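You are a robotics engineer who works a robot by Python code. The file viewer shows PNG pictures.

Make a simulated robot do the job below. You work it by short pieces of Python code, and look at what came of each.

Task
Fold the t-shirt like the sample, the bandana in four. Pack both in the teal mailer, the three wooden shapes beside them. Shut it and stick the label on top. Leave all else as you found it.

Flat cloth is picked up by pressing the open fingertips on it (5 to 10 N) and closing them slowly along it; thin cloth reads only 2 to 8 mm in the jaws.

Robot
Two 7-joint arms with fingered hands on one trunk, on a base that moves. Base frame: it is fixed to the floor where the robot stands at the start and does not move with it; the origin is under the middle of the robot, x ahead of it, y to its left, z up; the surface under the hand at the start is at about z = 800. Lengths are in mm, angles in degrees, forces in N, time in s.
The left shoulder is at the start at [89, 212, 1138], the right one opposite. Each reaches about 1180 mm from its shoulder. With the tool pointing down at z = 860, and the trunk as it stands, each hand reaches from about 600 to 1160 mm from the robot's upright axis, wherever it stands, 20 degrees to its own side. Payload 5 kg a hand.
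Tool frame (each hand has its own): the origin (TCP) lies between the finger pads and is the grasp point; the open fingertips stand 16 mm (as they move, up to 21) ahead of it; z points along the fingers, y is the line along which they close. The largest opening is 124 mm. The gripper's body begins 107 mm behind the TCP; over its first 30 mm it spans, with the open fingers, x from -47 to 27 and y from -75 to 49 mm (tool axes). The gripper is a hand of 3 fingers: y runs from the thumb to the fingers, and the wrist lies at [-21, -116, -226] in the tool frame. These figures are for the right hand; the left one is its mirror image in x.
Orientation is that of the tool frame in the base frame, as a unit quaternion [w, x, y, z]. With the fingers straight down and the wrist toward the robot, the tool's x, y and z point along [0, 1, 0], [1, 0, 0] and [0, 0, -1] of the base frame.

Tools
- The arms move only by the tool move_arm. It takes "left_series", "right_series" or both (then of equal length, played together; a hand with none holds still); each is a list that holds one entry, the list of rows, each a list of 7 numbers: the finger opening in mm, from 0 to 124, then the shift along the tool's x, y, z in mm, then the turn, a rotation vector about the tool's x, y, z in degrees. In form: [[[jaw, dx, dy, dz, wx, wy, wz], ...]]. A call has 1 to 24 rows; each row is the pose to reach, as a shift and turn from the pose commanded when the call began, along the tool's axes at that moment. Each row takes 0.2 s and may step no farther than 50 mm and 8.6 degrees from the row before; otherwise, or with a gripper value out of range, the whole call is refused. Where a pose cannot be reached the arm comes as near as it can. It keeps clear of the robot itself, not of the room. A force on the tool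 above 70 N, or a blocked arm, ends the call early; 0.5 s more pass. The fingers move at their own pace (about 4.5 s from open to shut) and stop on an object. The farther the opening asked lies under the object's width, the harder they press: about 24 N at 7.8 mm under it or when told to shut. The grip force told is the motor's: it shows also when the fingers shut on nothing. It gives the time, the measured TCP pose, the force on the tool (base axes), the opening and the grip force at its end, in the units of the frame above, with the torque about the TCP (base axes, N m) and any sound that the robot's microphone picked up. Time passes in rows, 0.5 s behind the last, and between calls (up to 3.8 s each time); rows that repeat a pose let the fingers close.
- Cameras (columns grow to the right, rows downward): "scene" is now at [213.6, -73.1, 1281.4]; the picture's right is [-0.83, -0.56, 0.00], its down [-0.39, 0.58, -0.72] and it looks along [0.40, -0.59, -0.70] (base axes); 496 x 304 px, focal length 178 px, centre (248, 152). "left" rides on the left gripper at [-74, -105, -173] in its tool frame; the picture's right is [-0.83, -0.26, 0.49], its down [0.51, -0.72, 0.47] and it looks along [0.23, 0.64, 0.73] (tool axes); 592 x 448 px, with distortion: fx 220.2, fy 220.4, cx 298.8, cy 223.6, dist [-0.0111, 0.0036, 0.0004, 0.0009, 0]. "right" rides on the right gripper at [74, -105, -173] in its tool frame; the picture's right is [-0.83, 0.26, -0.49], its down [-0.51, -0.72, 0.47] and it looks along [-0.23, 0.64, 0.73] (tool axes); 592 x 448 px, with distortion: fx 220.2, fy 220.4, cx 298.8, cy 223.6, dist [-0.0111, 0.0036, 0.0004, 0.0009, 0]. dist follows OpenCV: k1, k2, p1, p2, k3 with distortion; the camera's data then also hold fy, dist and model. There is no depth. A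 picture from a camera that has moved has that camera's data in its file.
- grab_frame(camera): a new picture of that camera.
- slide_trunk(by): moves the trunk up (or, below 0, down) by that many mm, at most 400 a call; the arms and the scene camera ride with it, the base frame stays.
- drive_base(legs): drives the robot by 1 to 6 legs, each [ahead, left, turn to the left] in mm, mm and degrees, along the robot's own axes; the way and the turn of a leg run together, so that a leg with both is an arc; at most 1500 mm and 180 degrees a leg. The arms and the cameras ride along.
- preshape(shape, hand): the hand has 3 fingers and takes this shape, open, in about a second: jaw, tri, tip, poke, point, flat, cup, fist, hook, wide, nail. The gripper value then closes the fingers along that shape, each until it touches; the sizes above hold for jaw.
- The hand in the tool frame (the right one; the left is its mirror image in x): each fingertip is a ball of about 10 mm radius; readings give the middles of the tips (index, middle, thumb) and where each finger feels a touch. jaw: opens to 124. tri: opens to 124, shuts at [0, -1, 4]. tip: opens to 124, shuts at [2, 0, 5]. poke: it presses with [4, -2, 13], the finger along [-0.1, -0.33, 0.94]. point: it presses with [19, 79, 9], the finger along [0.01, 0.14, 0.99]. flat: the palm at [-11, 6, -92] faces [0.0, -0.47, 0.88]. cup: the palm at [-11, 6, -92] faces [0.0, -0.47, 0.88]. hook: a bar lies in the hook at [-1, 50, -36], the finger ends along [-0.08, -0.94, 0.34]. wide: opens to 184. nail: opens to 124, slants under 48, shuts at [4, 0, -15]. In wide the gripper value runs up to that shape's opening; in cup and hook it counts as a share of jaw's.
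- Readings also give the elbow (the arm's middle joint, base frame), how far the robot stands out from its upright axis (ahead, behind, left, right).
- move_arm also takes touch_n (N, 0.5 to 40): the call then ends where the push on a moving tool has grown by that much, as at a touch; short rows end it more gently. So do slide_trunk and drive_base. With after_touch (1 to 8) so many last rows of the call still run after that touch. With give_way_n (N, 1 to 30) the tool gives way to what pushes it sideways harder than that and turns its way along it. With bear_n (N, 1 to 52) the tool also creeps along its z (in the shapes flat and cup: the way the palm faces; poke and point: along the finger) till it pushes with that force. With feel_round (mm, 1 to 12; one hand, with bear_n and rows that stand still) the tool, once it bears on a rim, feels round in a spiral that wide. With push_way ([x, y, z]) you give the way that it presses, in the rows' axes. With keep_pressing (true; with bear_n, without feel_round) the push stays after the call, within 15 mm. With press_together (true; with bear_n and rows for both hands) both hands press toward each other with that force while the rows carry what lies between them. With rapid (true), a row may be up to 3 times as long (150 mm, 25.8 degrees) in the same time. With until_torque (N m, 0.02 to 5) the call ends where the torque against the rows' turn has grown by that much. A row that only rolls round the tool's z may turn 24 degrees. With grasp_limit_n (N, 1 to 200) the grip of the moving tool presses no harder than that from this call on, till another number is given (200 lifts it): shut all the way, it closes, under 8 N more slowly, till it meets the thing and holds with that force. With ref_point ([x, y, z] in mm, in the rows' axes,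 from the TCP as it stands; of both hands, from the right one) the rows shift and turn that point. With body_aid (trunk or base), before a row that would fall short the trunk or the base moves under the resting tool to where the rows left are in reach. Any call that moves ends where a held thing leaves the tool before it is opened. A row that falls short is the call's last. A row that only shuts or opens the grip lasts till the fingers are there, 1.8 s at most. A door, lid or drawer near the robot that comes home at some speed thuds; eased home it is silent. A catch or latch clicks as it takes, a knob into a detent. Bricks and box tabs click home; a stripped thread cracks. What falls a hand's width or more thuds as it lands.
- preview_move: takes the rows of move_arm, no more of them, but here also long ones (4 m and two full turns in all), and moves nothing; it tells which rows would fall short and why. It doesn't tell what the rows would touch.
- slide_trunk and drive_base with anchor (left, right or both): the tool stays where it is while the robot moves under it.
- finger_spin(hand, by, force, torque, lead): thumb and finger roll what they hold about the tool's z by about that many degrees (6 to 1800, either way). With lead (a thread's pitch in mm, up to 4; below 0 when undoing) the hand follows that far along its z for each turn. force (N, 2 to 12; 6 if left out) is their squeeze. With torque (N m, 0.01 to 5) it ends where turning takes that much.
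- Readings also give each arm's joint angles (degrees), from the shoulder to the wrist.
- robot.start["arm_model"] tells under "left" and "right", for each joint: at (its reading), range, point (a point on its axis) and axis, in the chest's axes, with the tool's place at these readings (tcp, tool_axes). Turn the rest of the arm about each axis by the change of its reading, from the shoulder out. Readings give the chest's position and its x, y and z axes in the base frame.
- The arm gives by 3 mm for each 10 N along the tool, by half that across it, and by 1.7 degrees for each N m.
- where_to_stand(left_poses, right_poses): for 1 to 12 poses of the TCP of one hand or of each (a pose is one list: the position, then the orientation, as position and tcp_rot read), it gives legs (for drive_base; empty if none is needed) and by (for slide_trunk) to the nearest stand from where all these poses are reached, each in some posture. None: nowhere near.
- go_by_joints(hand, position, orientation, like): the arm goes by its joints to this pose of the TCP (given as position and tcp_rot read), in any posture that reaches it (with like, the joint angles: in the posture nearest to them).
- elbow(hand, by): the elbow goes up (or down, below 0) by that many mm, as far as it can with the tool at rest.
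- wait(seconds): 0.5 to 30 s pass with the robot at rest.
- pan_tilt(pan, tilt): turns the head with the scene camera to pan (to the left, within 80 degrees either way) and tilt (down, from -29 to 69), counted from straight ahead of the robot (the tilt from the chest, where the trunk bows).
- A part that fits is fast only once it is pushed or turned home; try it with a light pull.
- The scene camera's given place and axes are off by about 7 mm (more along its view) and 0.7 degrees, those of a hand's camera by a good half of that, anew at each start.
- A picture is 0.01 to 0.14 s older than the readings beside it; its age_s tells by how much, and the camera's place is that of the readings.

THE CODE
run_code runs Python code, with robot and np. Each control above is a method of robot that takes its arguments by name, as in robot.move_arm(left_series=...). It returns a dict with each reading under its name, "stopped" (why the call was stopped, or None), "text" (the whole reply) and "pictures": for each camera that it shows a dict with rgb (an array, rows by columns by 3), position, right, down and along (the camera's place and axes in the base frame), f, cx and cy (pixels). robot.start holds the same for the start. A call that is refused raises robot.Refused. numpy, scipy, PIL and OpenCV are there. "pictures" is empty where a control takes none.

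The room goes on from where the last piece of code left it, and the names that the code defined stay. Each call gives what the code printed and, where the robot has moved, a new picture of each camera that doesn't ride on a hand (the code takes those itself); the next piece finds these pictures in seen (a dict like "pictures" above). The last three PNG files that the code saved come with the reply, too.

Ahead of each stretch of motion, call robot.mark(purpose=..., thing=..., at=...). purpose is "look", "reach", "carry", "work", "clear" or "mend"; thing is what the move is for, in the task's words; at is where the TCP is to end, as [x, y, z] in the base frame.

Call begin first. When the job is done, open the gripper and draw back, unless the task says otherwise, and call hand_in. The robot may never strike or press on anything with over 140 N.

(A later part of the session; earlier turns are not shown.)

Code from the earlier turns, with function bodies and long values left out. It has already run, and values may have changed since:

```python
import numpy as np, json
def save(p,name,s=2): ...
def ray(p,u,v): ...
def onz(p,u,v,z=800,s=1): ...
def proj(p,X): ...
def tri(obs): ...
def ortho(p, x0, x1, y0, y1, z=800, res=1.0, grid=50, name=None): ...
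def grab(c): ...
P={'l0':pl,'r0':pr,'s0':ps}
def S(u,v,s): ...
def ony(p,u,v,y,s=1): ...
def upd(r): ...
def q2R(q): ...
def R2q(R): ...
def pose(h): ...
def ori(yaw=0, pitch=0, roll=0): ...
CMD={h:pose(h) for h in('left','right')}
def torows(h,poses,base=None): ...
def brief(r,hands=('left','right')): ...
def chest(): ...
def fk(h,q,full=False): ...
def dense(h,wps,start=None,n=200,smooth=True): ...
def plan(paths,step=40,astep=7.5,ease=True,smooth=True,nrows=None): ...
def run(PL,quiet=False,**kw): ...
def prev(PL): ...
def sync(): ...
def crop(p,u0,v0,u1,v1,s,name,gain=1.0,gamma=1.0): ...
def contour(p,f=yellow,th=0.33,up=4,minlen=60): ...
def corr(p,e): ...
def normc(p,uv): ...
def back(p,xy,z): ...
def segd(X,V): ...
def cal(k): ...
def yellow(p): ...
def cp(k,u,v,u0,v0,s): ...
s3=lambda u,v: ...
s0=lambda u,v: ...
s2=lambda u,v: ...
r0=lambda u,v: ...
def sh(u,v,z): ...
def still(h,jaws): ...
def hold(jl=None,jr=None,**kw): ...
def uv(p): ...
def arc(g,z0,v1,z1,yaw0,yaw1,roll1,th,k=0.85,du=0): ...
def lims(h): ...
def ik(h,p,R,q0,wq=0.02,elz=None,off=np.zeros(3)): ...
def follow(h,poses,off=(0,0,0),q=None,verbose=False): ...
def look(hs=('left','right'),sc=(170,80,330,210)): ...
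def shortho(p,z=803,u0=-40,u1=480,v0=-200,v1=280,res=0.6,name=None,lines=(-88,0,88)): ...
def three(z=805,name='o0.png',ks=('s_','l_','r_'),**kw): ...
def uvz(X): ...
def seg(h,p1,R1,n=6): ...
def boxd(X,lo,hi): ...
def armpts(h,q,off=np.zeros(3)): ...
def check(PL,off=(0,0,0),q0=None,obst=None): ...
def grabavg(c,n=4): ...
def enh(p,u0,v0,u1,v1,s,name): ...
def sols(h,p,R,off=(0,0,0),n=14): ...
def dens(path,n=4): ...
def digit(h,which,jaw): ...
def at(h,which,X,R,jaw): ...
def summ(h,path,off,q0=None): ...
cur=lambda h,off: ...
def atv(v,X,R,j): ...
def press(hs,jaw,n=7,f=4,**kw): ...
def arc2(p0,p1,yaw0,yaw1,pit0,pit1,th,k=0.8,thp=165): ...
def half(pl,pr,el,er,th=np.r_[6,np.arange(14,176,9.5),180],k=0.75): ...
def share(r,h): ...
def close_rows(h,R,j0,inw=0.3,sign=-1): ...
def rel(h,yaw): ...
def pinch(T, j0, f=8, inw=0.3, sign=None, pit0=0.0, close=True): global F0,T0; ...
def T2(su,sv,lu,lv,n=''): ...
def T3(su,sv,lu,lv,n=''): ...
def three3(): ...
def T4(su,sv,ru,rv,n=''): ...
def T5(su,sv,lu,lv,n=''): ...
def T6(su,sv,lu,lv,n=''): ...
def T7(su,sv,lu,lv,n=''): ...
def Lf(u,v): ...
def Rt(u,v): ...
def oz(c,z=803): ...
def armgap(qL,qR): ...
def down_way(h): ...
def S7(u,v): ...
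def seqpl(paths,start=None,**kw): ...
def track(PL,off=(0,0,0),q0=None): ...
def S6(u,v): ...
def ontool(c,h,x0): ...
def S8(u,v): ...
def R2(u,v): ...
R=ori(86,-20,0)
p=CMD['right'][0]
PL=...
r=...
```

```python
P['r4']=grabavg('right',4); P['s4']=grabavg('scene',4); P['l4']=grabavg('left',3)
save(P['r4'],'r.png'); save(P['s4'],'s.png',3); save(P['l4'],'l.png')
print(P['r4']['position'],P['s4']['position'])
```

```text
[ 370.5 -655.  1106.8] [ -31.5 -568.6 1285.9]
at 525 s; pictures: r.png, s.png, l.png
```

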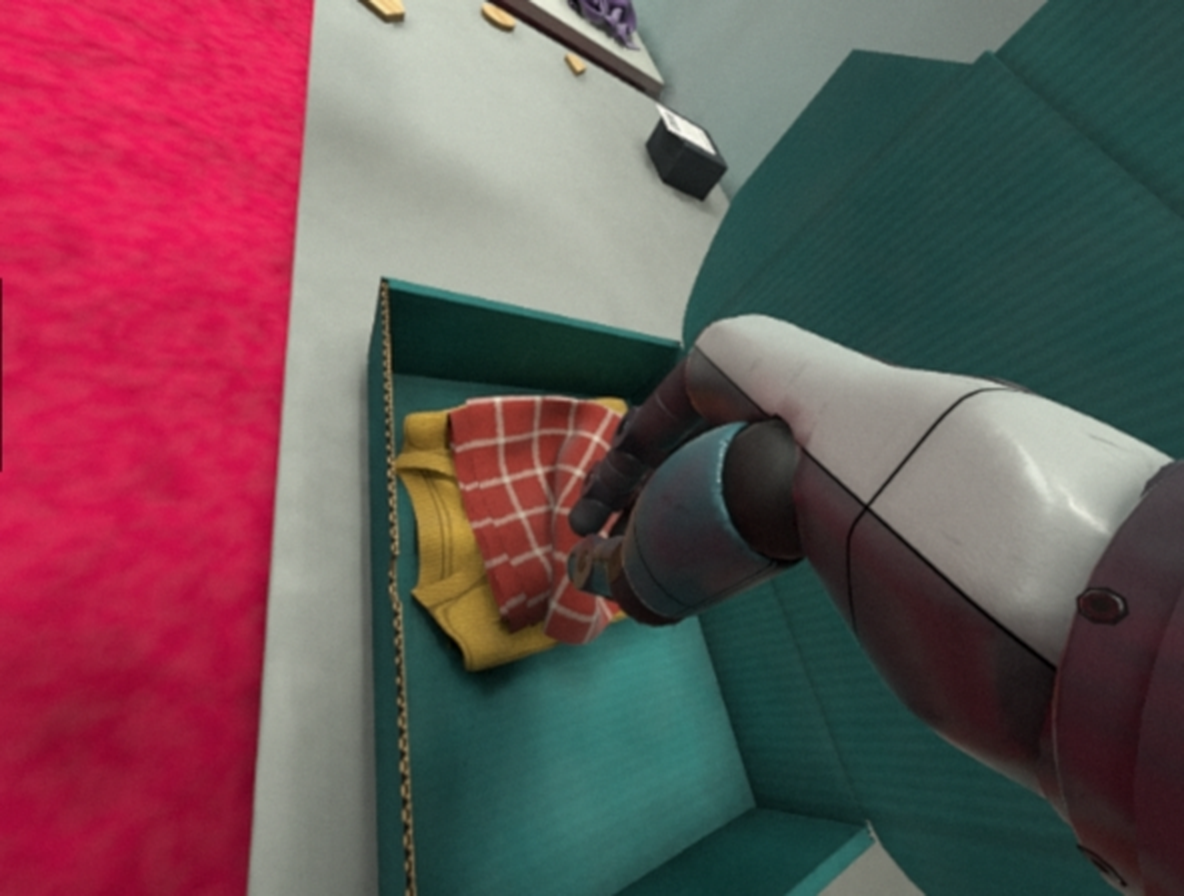

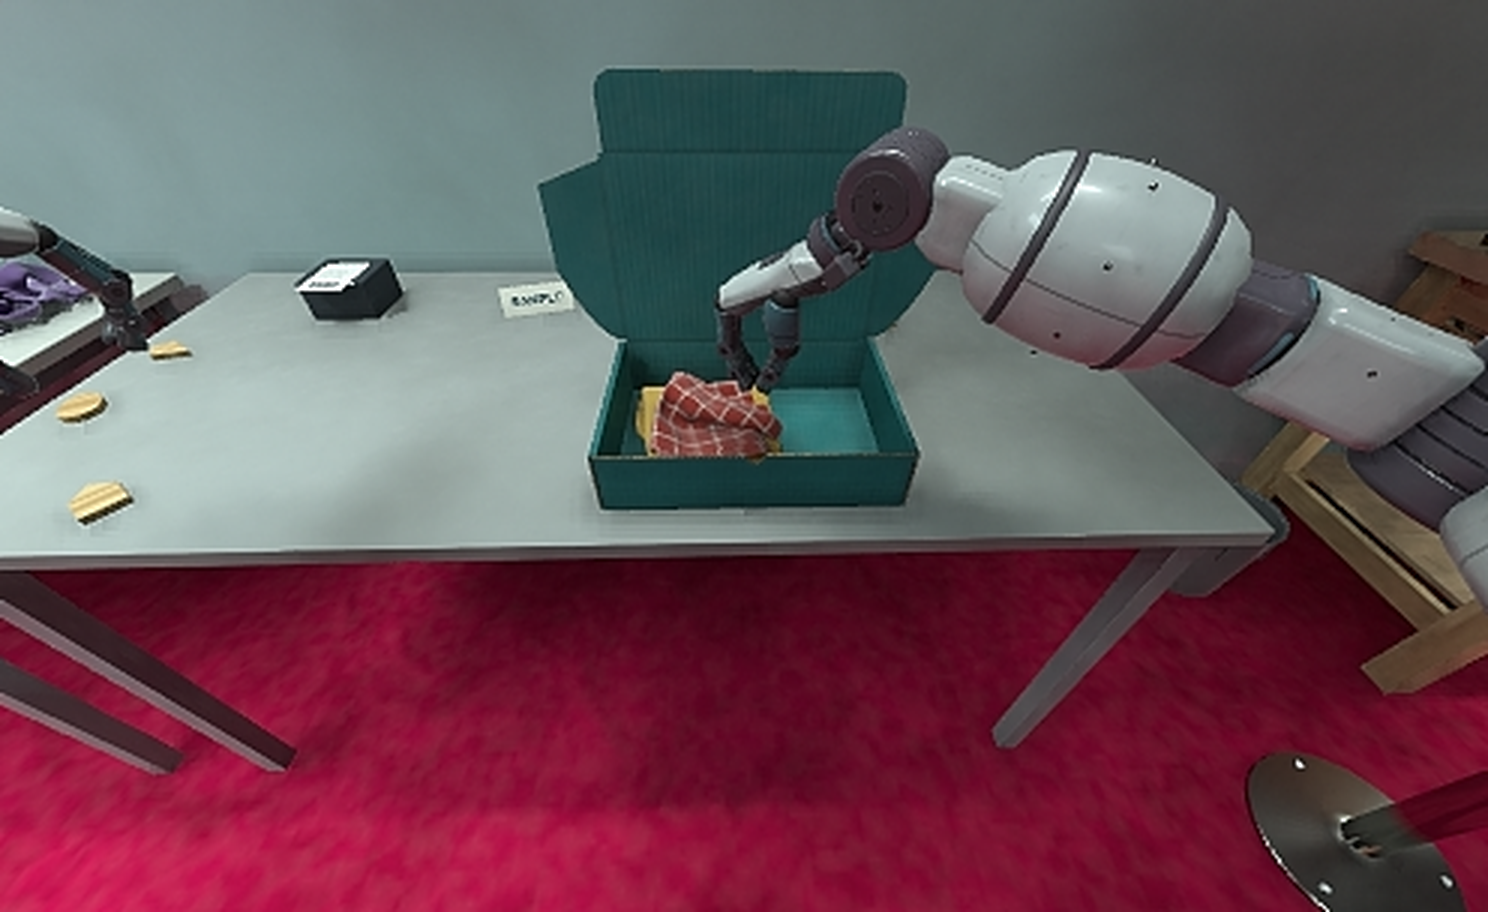

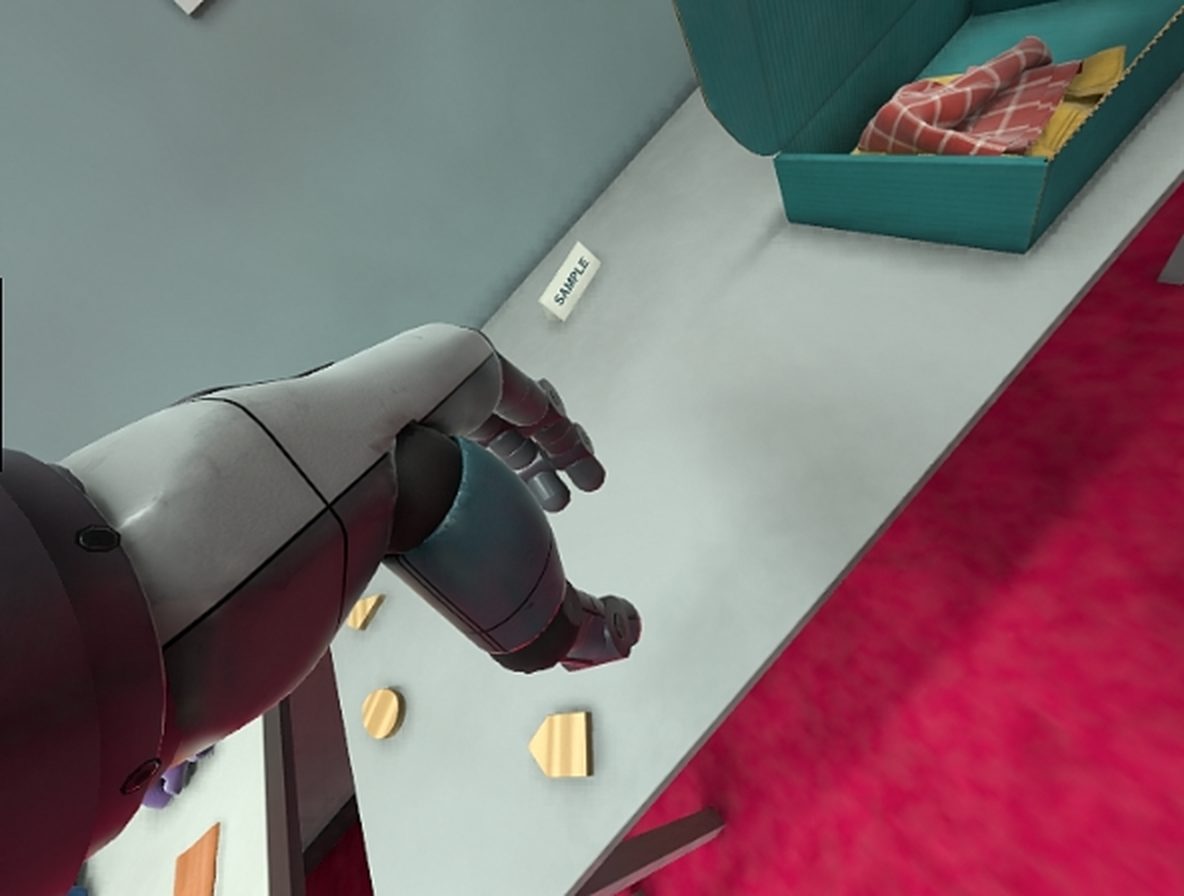

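```python
P['l4']=grabavg('left',8); P['s4']=grabavg('scene',8)
crop(P['l4'],410,0,590,100,8,'l.png',gain=1.2)
crop(P['s4'],200,110,280,165,16,'s.png',gain=1.3)
crop(P['r4'],185,180,345,350,6,'r.png',gain=1.5)
```

```text
at 525 s; pictures: l.png, s.png, r.png
```

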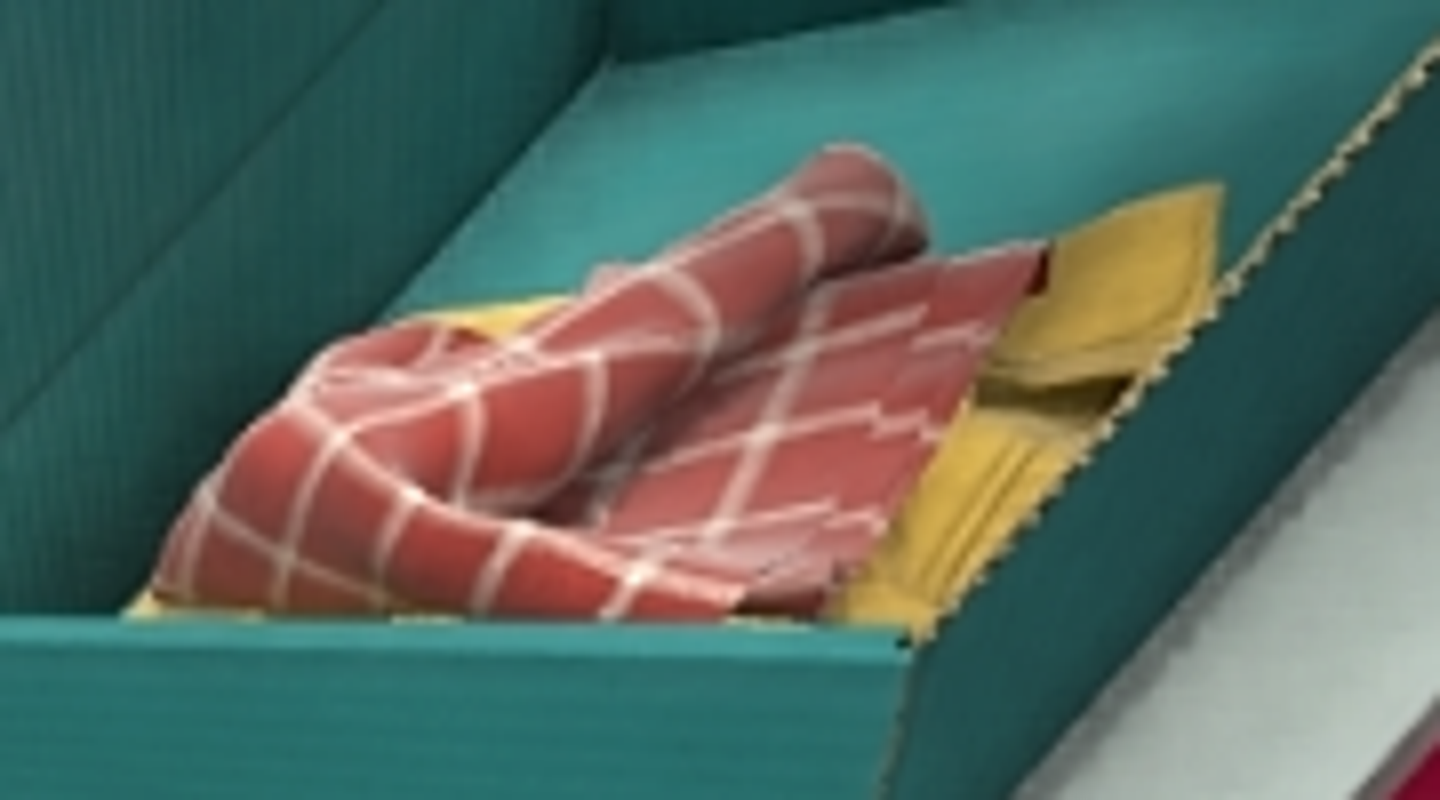

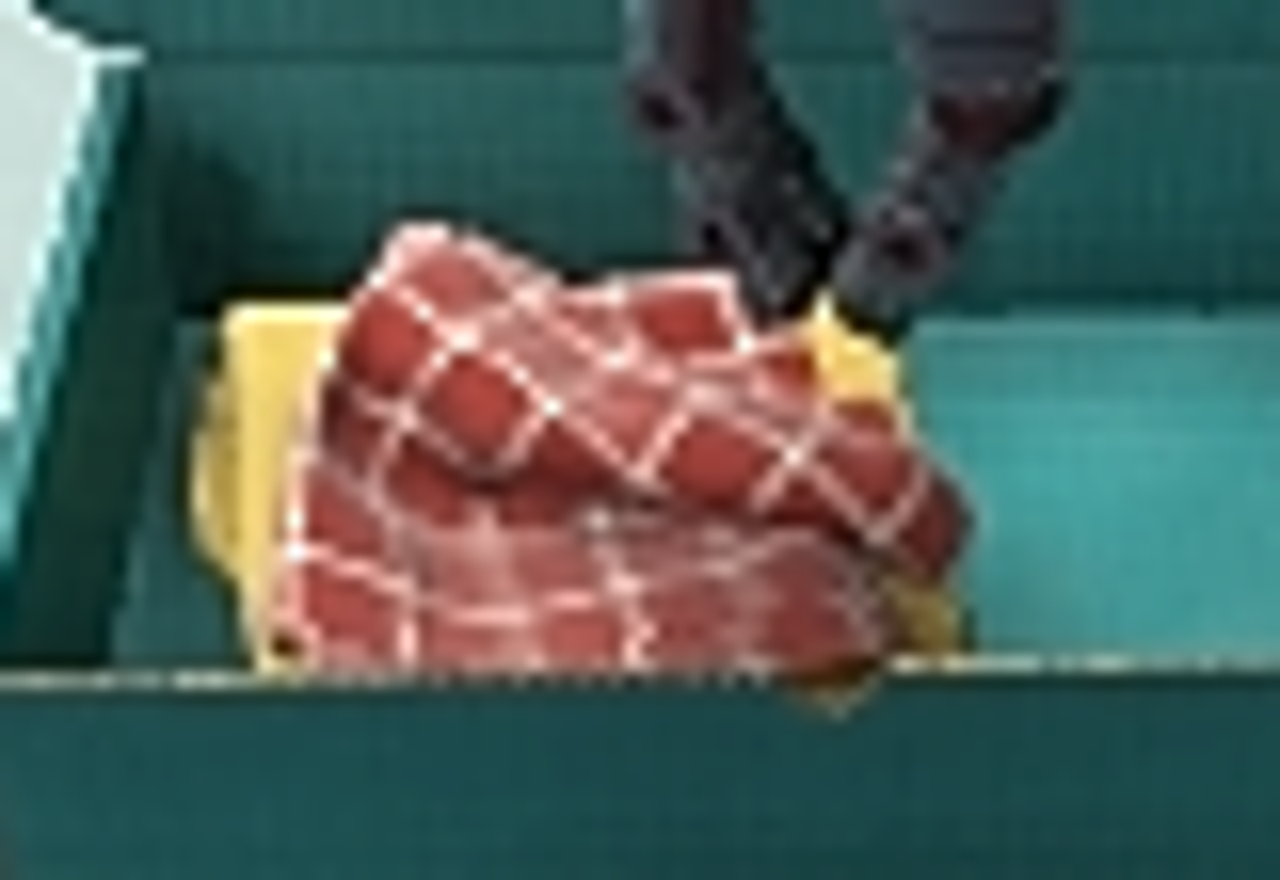

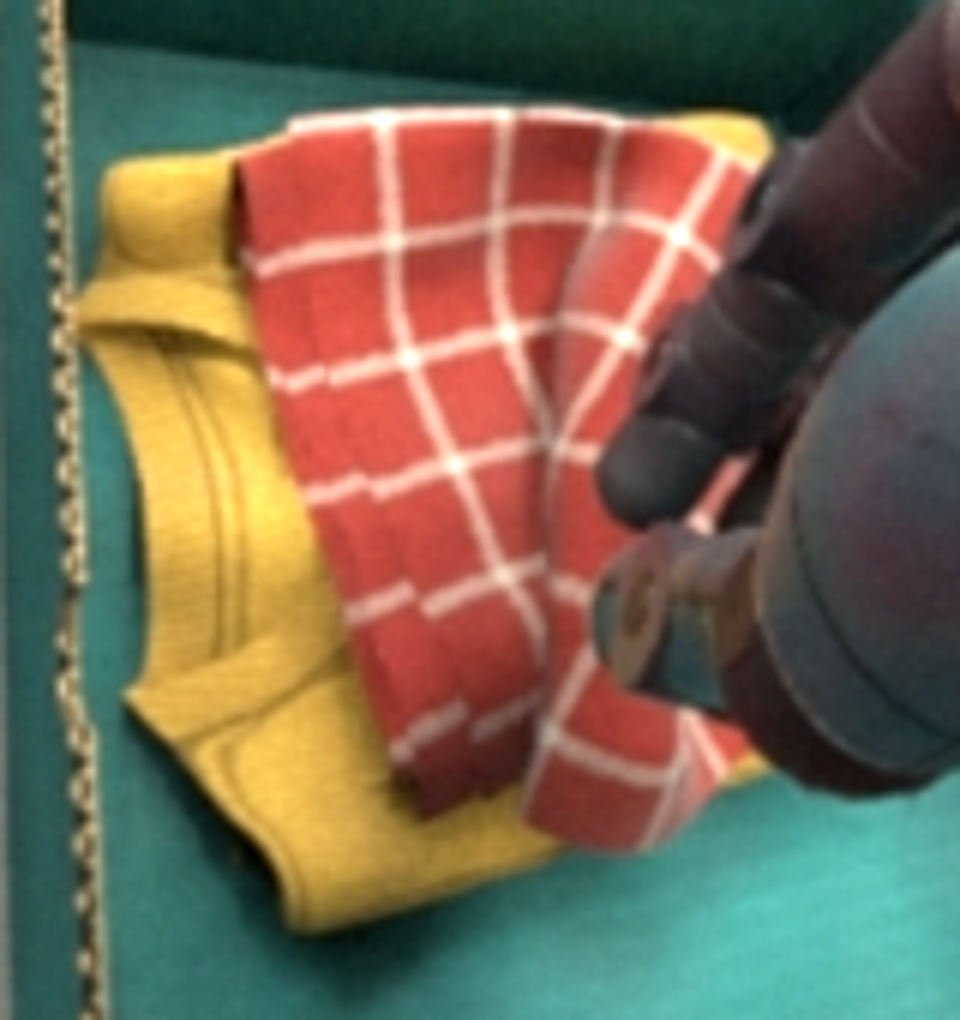

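```python
crop(P['r3'],160,220,370,440,5,'a.png',gain=1.5)
crop(P['r2'],190,185,340,345,7,'b.png',gain=1.5)
np.set_printoptions(precision=1,suppress=True)
r3=lambda u,v: cp('r3',u,v,160,220,5); r2=lambda u,v: cp('r2',u,v,190,185,7); r4=lambda u,v: cp('r4',u,v,185,180,6)
l4=lambda u,v: cp('l4',u,v,410,0,8); s4=lambda u,v: cp('s4',u,v,200,110,16)
for a,b in [((390,340),(440,383)),((350,485),(495,505)),((315,638),(553,637)),((345,800),(605,825))]:
    print('r3-r2',tri([r3(*a),r2(*b)]))
for n,a,b in [('1,0',(385,120),(640,570)),('2,0',(505,118),(517,535)),('3,0',(615,125),(412,497)),('4,0',(722,155),(340,435)),('1,2',(408,357),(715,527)),('1,3',(457,463),(765,435)),('1,4',(505,573),(795,360)),('4,1',(678,235),(465,390)),('4,2',(625,338),(600,360)),('x',(675,780),(795,210))]:
    print(n,tri([r4(*a),l4(*b)]))
print(P['r3']['position'],P['r2']['position'])
```

```text
r3-r2 (array([ 495.8, -530.4,  834.4]), [0.2320899317190674, 0.23208993171891565])
r3-r2 (array([ 500.1, -559. ,  838.6]), [0.4832804488896057, 0.4832804488895804])
r3-r2 (array([ 506.4, -586.4,  837.9]), [0.8255358625594882, 0.8255358625593835])
r3-r2 (array([ 532.1, -619.5,  797.6]), [2.269639320510298, 2.2696393205104113])
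1,0 (array([ 488.6, -482.3,  863.9]), [0.18752737983703333, 0.1875273798371468])
2,0 (array([ 516.1, -484.7,  871.8]), [0.07367166101637795, 0.07367166101650263])
3,0 (array([ 542.3, -489.4,  879.1]), [0.16897110185460473, 0.16897110185470374])
4,0 (array([ 566.1, -501.7,  887.3]), [0.5957069298807416, 0.5957069298808367])
1,2 (array([ 494.5, -532. ,  838.4]), [0.05884017011999288, 0.05884017011996731])
1,3 (array([ 499.1, -560.5,  841.5]), [0.608174771888669, 0.6081747718885196])
1,4 (array([ 505.4, -587.2,  841.8]), [0.15183673513846846, 0.15183673513859575])
4,1 (array([ 548.5, -522.6,  882.7]), [0.12669838058196548, 0.12669838058175714])
4,2 (array([ 530.7, -545.2,  873.3]), [1.1777119856239164, 1.177711985624006])
x (array([ 531.2, -638.5,  847.5]), [0.5803110703271517, 0.5803110703272144])
[ 457.6 -543.2 1083.3] [ 370.5 -655.  1106.8]
at 525 s; pictures: a.png, b.png
```

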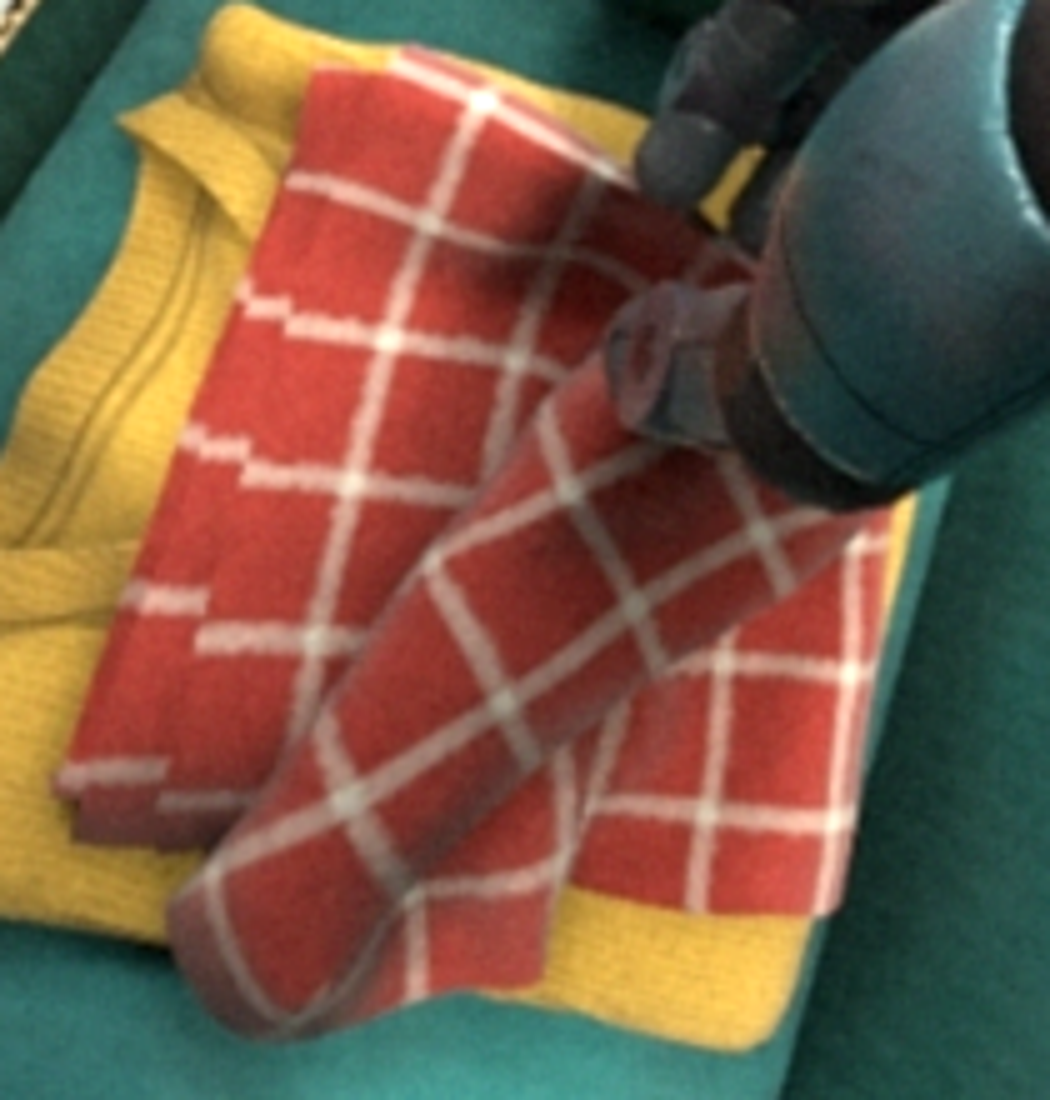

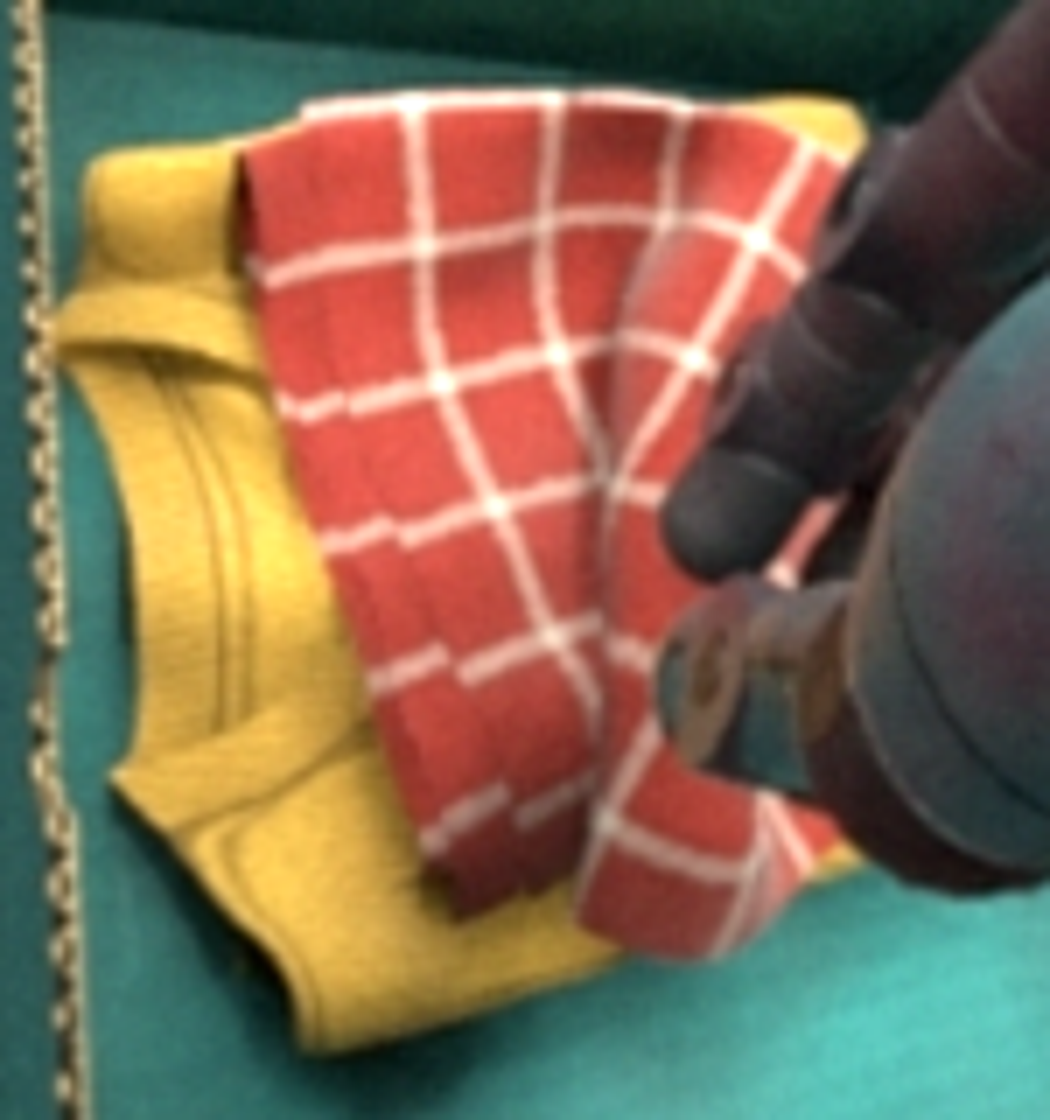

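```python
R0=ori(0,0,0); R1=ori(0,8,0)
PL1=plan({'right':[([476,-588,900],ori(20,0,0),4),([472,-582,857],R0,4)]},step=25)
PL2=seqpl({'right':[([595,-608,855],R1,4)]},start={'right':PL1['right'][-1]},step=13)
PL={'right':PL1['right']+PL2['right']}
print(len(PL1['right']),len(PL2['right']),check(PL))
```

```text
right ik err 0.0 margin 28.8 table (122, 13, 8) {'lid': (23, 13, 19), 'wingL': (144, 13, 19), 'wingR': (174, 13, 19), 'post': (618, 3, 0), 'front': (62, 12, 8), 'lwall': (124, 13, 8)} q [108.8  33.5 -79.3  97.   37.4 -73.9  67.1] elbow [  214.3 -1004.7  1039.6]
9 11 True
at 525 s; pictures: none, as the robot has not moved
```

```python
robot.mark(purpose='mend',thing='bandana',at=[595,-608,855])
PL3=seqpl({'right':[([585,-608,890],R1,4),([560,-600,915],R1,4)]},start={'right':PL['right'][-1]},step=25)
PL={'right':PL['right']+PL3['right']}
print(len(PL['right']))
r=run(PL)
P['r5']=grabavg('right',3); P['l5']=grabavg('left',5); P['s5']=grabavg('scene',5)
crop(P['l5'],410,0,590,100,6,'l.png',gain=1.2)
crop(P['s5'],190,100,320,180,9,'s.png',gain=1.3)
crop(P['r5'],130,180,400,448,4,'r.png',gain=1.5)
```

```text
24
t 530.2 stopped: None
  right [560.1, -600.0, 914.4] F [0.2, 0.1, 0.2] open 3.1 grip 0.0 J [112.8, 34.7, -78.3, 103.3, 41.1, -79.9, 68.7] elb [214.8, -1014.2, 1069.8]
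  > right joints allow a turn about the tool's z of: [110.0, -220.0]
  > stops so far: 1
at 530 s; pictures: scene, l.png, s.png, r.png
```

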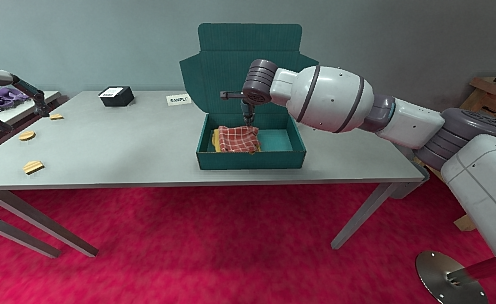

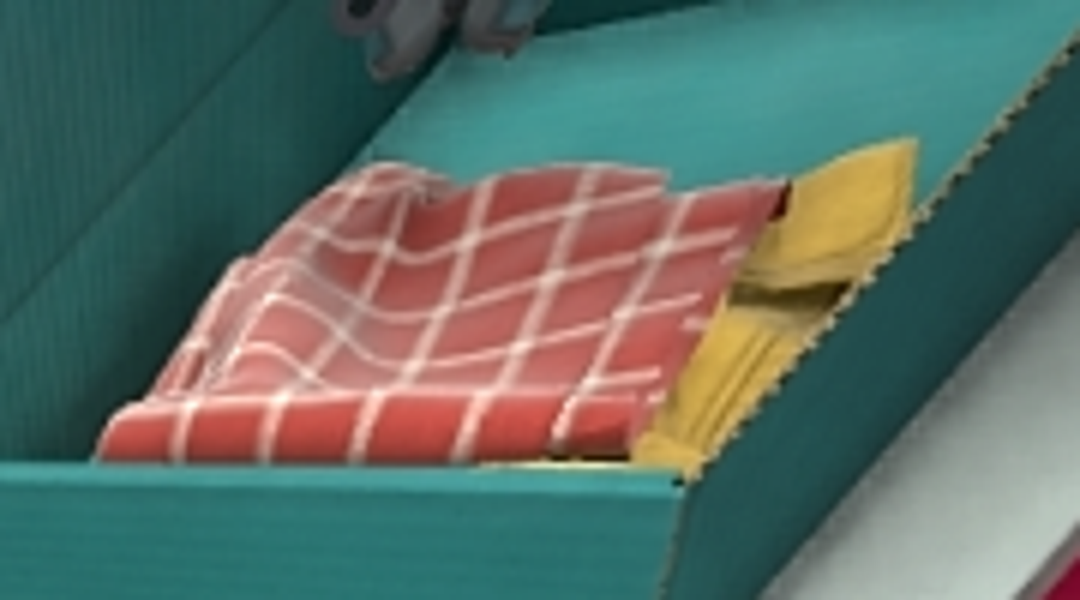

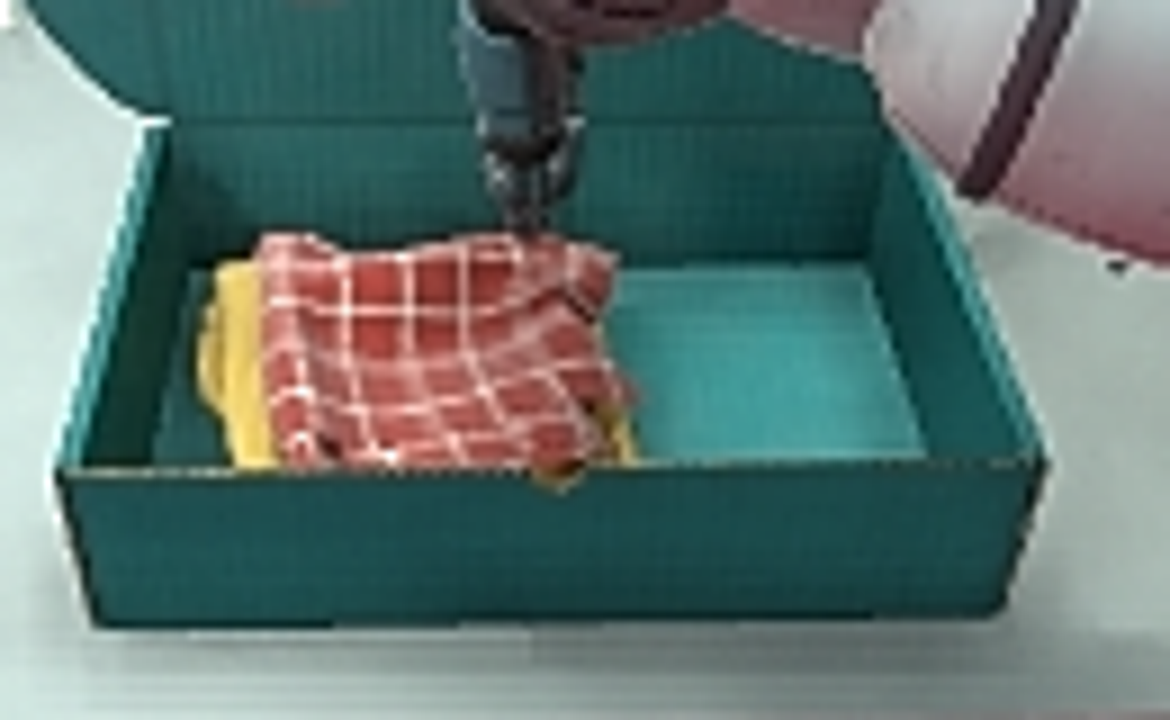

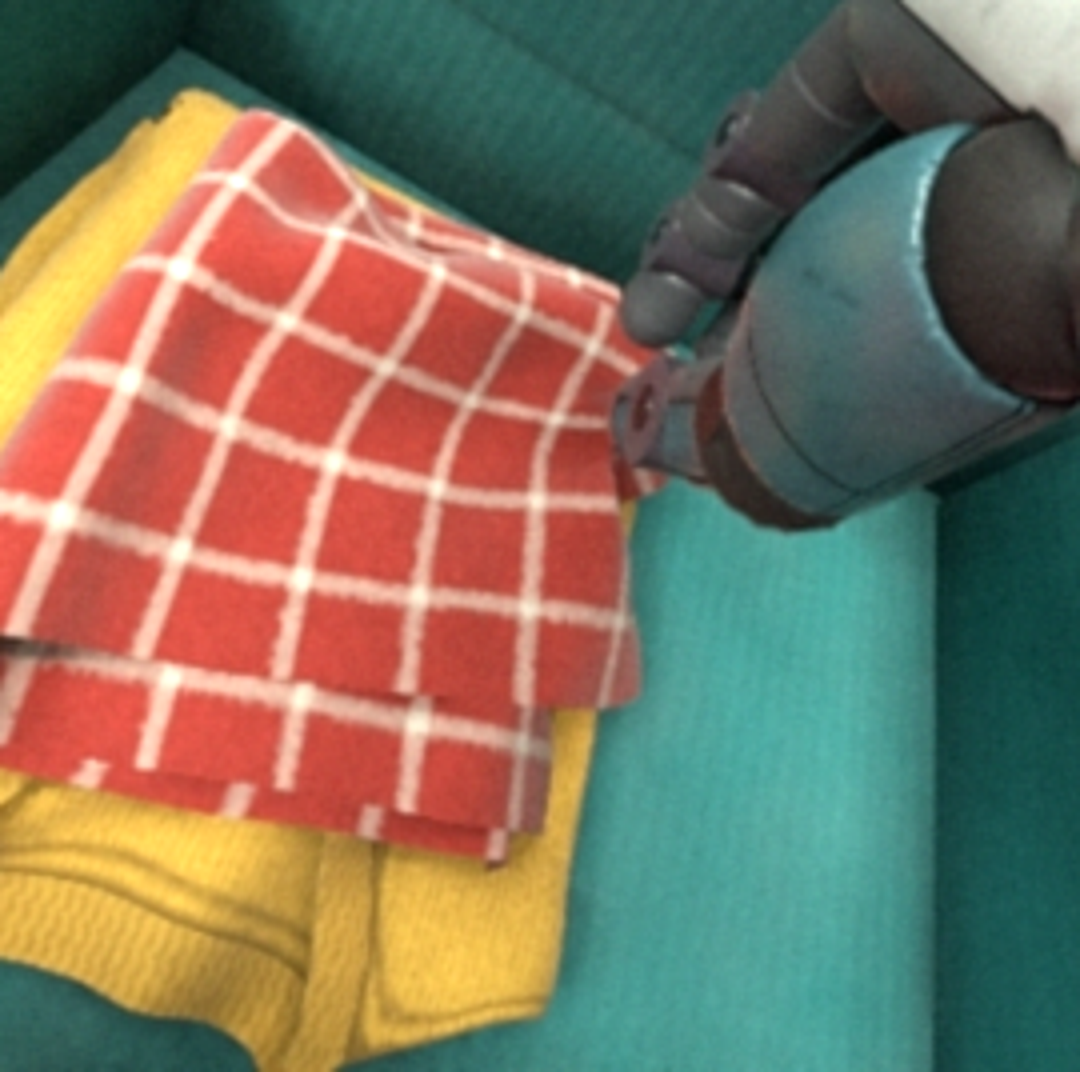

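```python
r5=lambda u,v: cp('r5',u,v,130,180,4); l5=lambda u,v: cp('l5',u,v,410,0,6); s5=lambda u,v: cp('s5',u,v,190,100,9)
crop(P['l5'],415,10,565,90,10,'l.png',gain=1.2)
for n,a,b in [('2L 1,2',(170,680),(600,347)),('2L 1,3',(300,700),(622,312)),('2L 1,4',(418,720),(655,250)),('t 1,0',(62,517),(475,397)),('t 2,0',(130,382),(372,395)),('t 3,0',(180,268),(275,398)),('t 4,0',(240,180),(188,403)),
  ('t 1,2',(302,580),(520,345)),('t 1,3',(420,597),(550,275)),('t 1,4',(530,608),(578,208)),('t 2,2',(335,460),(438,312)),('t 2,3',(437,487),(465,243)),('t corner',(640,695),(665,172)),('t 3,1',(288,322),(320,385)),('t 3,2',(385,368),(345,325)),('t 4,1',(340,232),(245,350)),('t 4,2',(438,270),(272,298)),('low corner',(497,862),(783,182))]:
    print(n,tri([r5(*a),l5(*b)]))
ortho(cal('r5'),400,680,-720,-420,z=840,res=0.3,grid=20,name='o.png');
```

```text
2L 1,2 (array([ 480.5, -536.5,  850.1]), [0.7933804370357099, 0.793380437035798])
2L 1,3 (array([ 486.7, -563.3,  842.9]), [0.3406000441598484, 0.3406000441598341])
2L 1,4 (array([ 490.9, -589.5,  844.9]), [0.15366987022725603, 0.15366987022725992])
t 1,0 (array([ 497.6, -501.9,  859.7]), [1.4566248399351458, 1.4566248399352777])
t 2,0 (array([ 525.1, -497.1,  865. ]), [1.5245719929909392, 1.5245719929910901])
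t 3,0 (array([ 552. , -490.8,  869.5]), [1.6141945993272073, 1.61419459932712])
t 4,0 (array([ 580.5, -488.7,  870.6]), [1.2067239321201042, 1.20672393212025])
t 1,2 (array([ 509.1, -552. ,  841.9]), [0.26338236358931233, 0.2633823635894024])
t 1,3 (array([ 514.4, -578.8,  846.9]), [0.2659324798257357, 0.26593247982573553])
t 1,4 (array([ 520.5, -605.2,  851.3]), [0.16510518866795879, 0.1651051886679417])
t 2,2 (array([ 530.5, -544.2,  859.8]), [0.8079923228700507, 0.8079923228699364])
t 2,3 (array([ 534. , -568.1,  866. ]), [2.3114444027867402, 2.3114444027867944])
t corner (array([ 516.6, -650.1,  833.1]), [2.2658775674891056, 2.2658775674890483])
t 3,1 (array([ 555.5, -517.9,  856.2]), [2.2005980819828754, 2.2005980819827147])
t 3,2 (array([ 559.2, -544.7,  857.5]), [0.9433094131910151, 0.9433094131911064])
t 4,1 (array([ 578.8, -516.7,  870.4]), [0.7965707629167371, 0.7965707629168486])
t 4,2 (array([ 584.5, -544. ,  869.9]), [0.08511702822676763, 0.08511702822687502])
low corner (array([ 471.8, -617.8,  843.9]), [0.01994424788005092, 0.019944247880145146])
at 530 s; pictures: l.png, o.png
```

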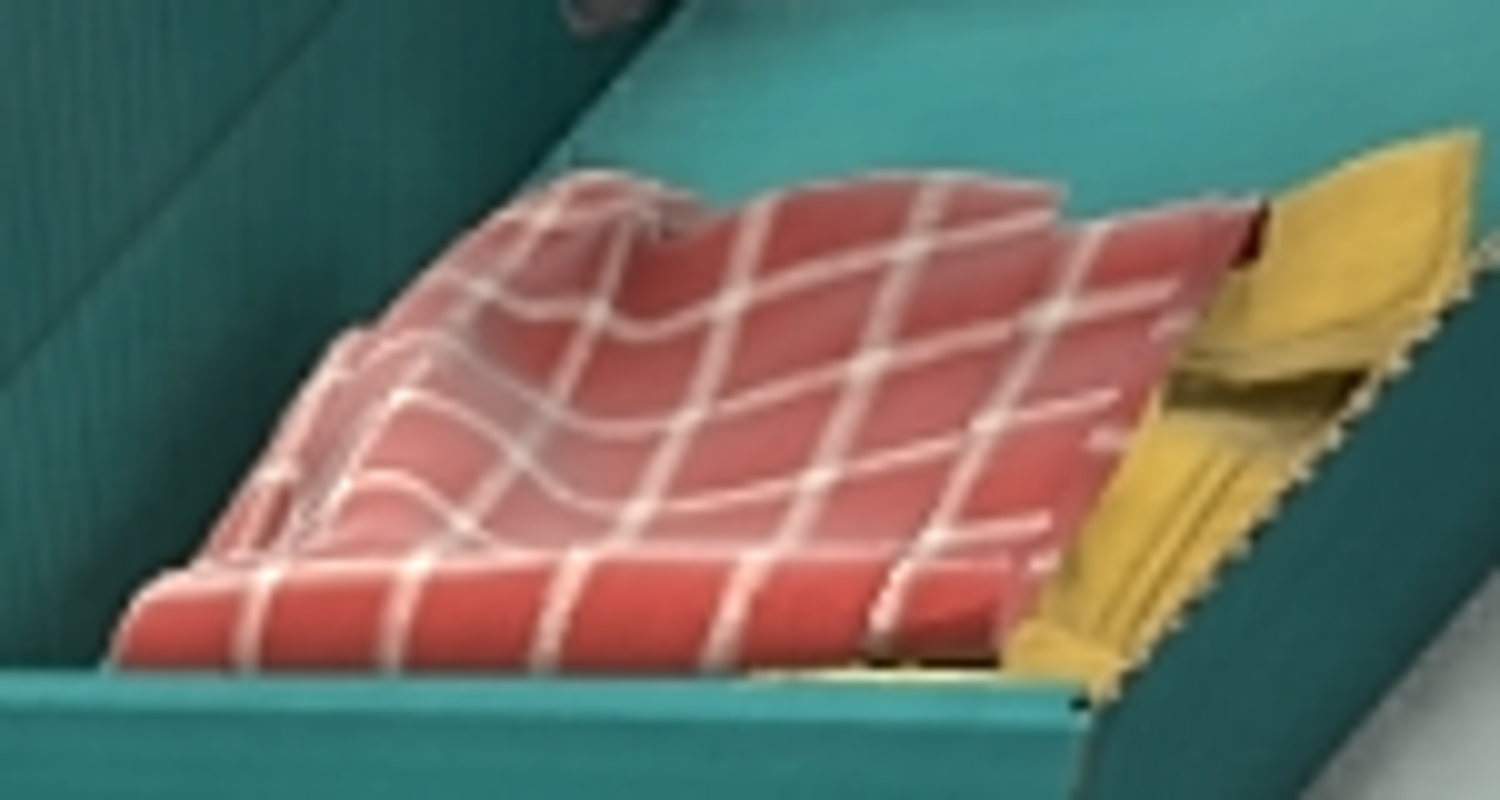

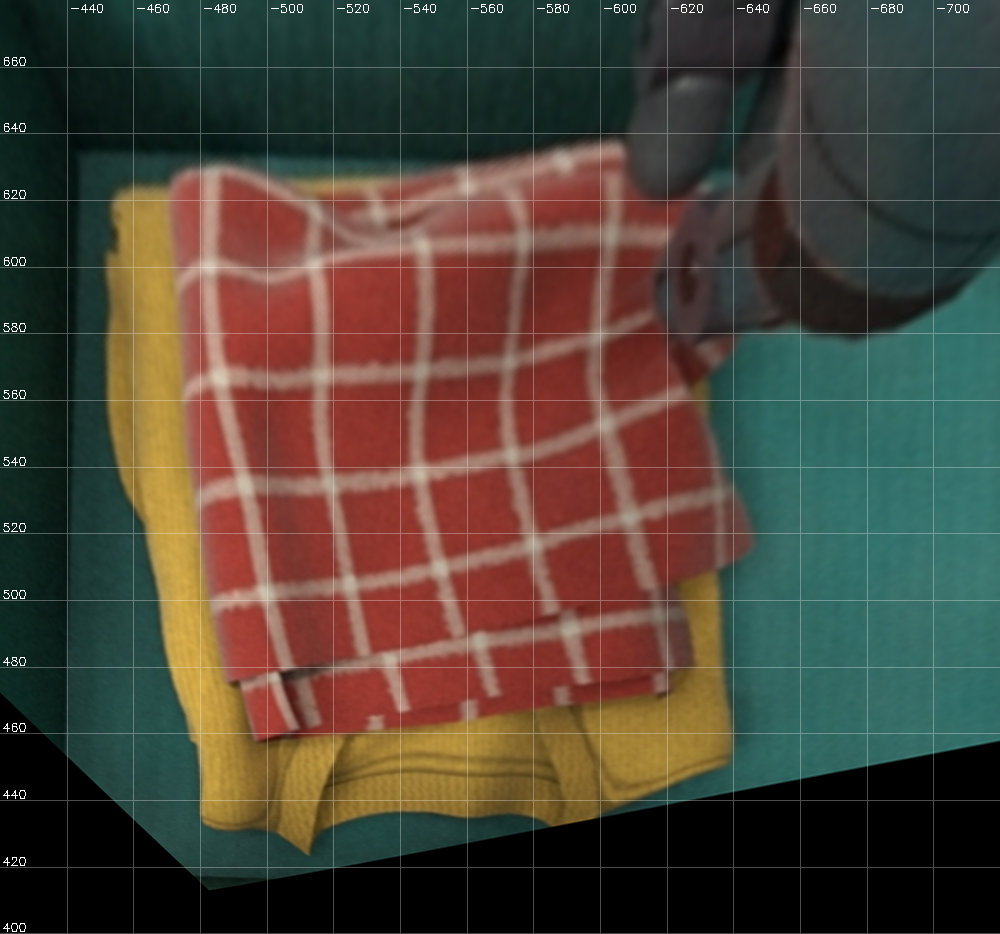

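```python
robot.mark(purpose='mend',thing='bandana',at=[506,-584,853])
R0=ori(0,0,0)
PL1=plan({'right':[([540,-595,880],R0,4),([537,-594,853],R0,4)]},step=18)
PL2=seqpl({'right':[([506,-584,853],R0,4)]},start={'right':PL1['right'][-1]},step=8)
PL3=seqpl({'right':[([506,-584,885],R0,4),([540,-605,925],R1,4)]},start={'right':PL2['right'][-1]},step=22)
PL={'right':PL1['right']+PL2['right']+[PL2['right'][-1]]+PL3['right']}
print(len(PL['right']),check(PL))
r=run(PL)
P['r6']=grabavg('right',3); P['l6']=grabavg('left',5); P['s6']=grabavg('scene',5)
crop(P['l6'],415,10,565,90,8,'l.png',gain=1.2)
crop(P['r6'],130,180,400,448,4,'r.png',gain=1.5)
ortho(cal('r6'),400,680,-720,-420,z=842,res=0.3,grid=20,name='o.png');
```

```text
right ik err 0.0 margin 30.3 table (118, 13, 4) {'lid': (62, 13, 0), 'wingL': (152, 13, 0), 'wingR': (196, 13, 0), 'post': (659, 3, 17), 'front': (73, 12, 10), 'lwall': (124, 13, 10)} q [113.2  36.3 -77.8 106.8  41.6 -81.8  69.8] elbow [  209.1 -1024.9  1073.8]
18 True
t 534.1 stopped: None
  right [540.5, -604.4, 925.1] F [-0.2, -0.2, 0.6] open 3.1 grip 0.1 J [113.0, 36.2, -77.6, 106.7, 41.8, -81.9, 69.6] elb [209.0, -1024.0, 1073.0]
  > right joints allow a turn about the tool's z of: [110.0, -220.0]
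  > stops so far: 1
at 534 s; pictures: scene, l.png, r.png, o.png
```

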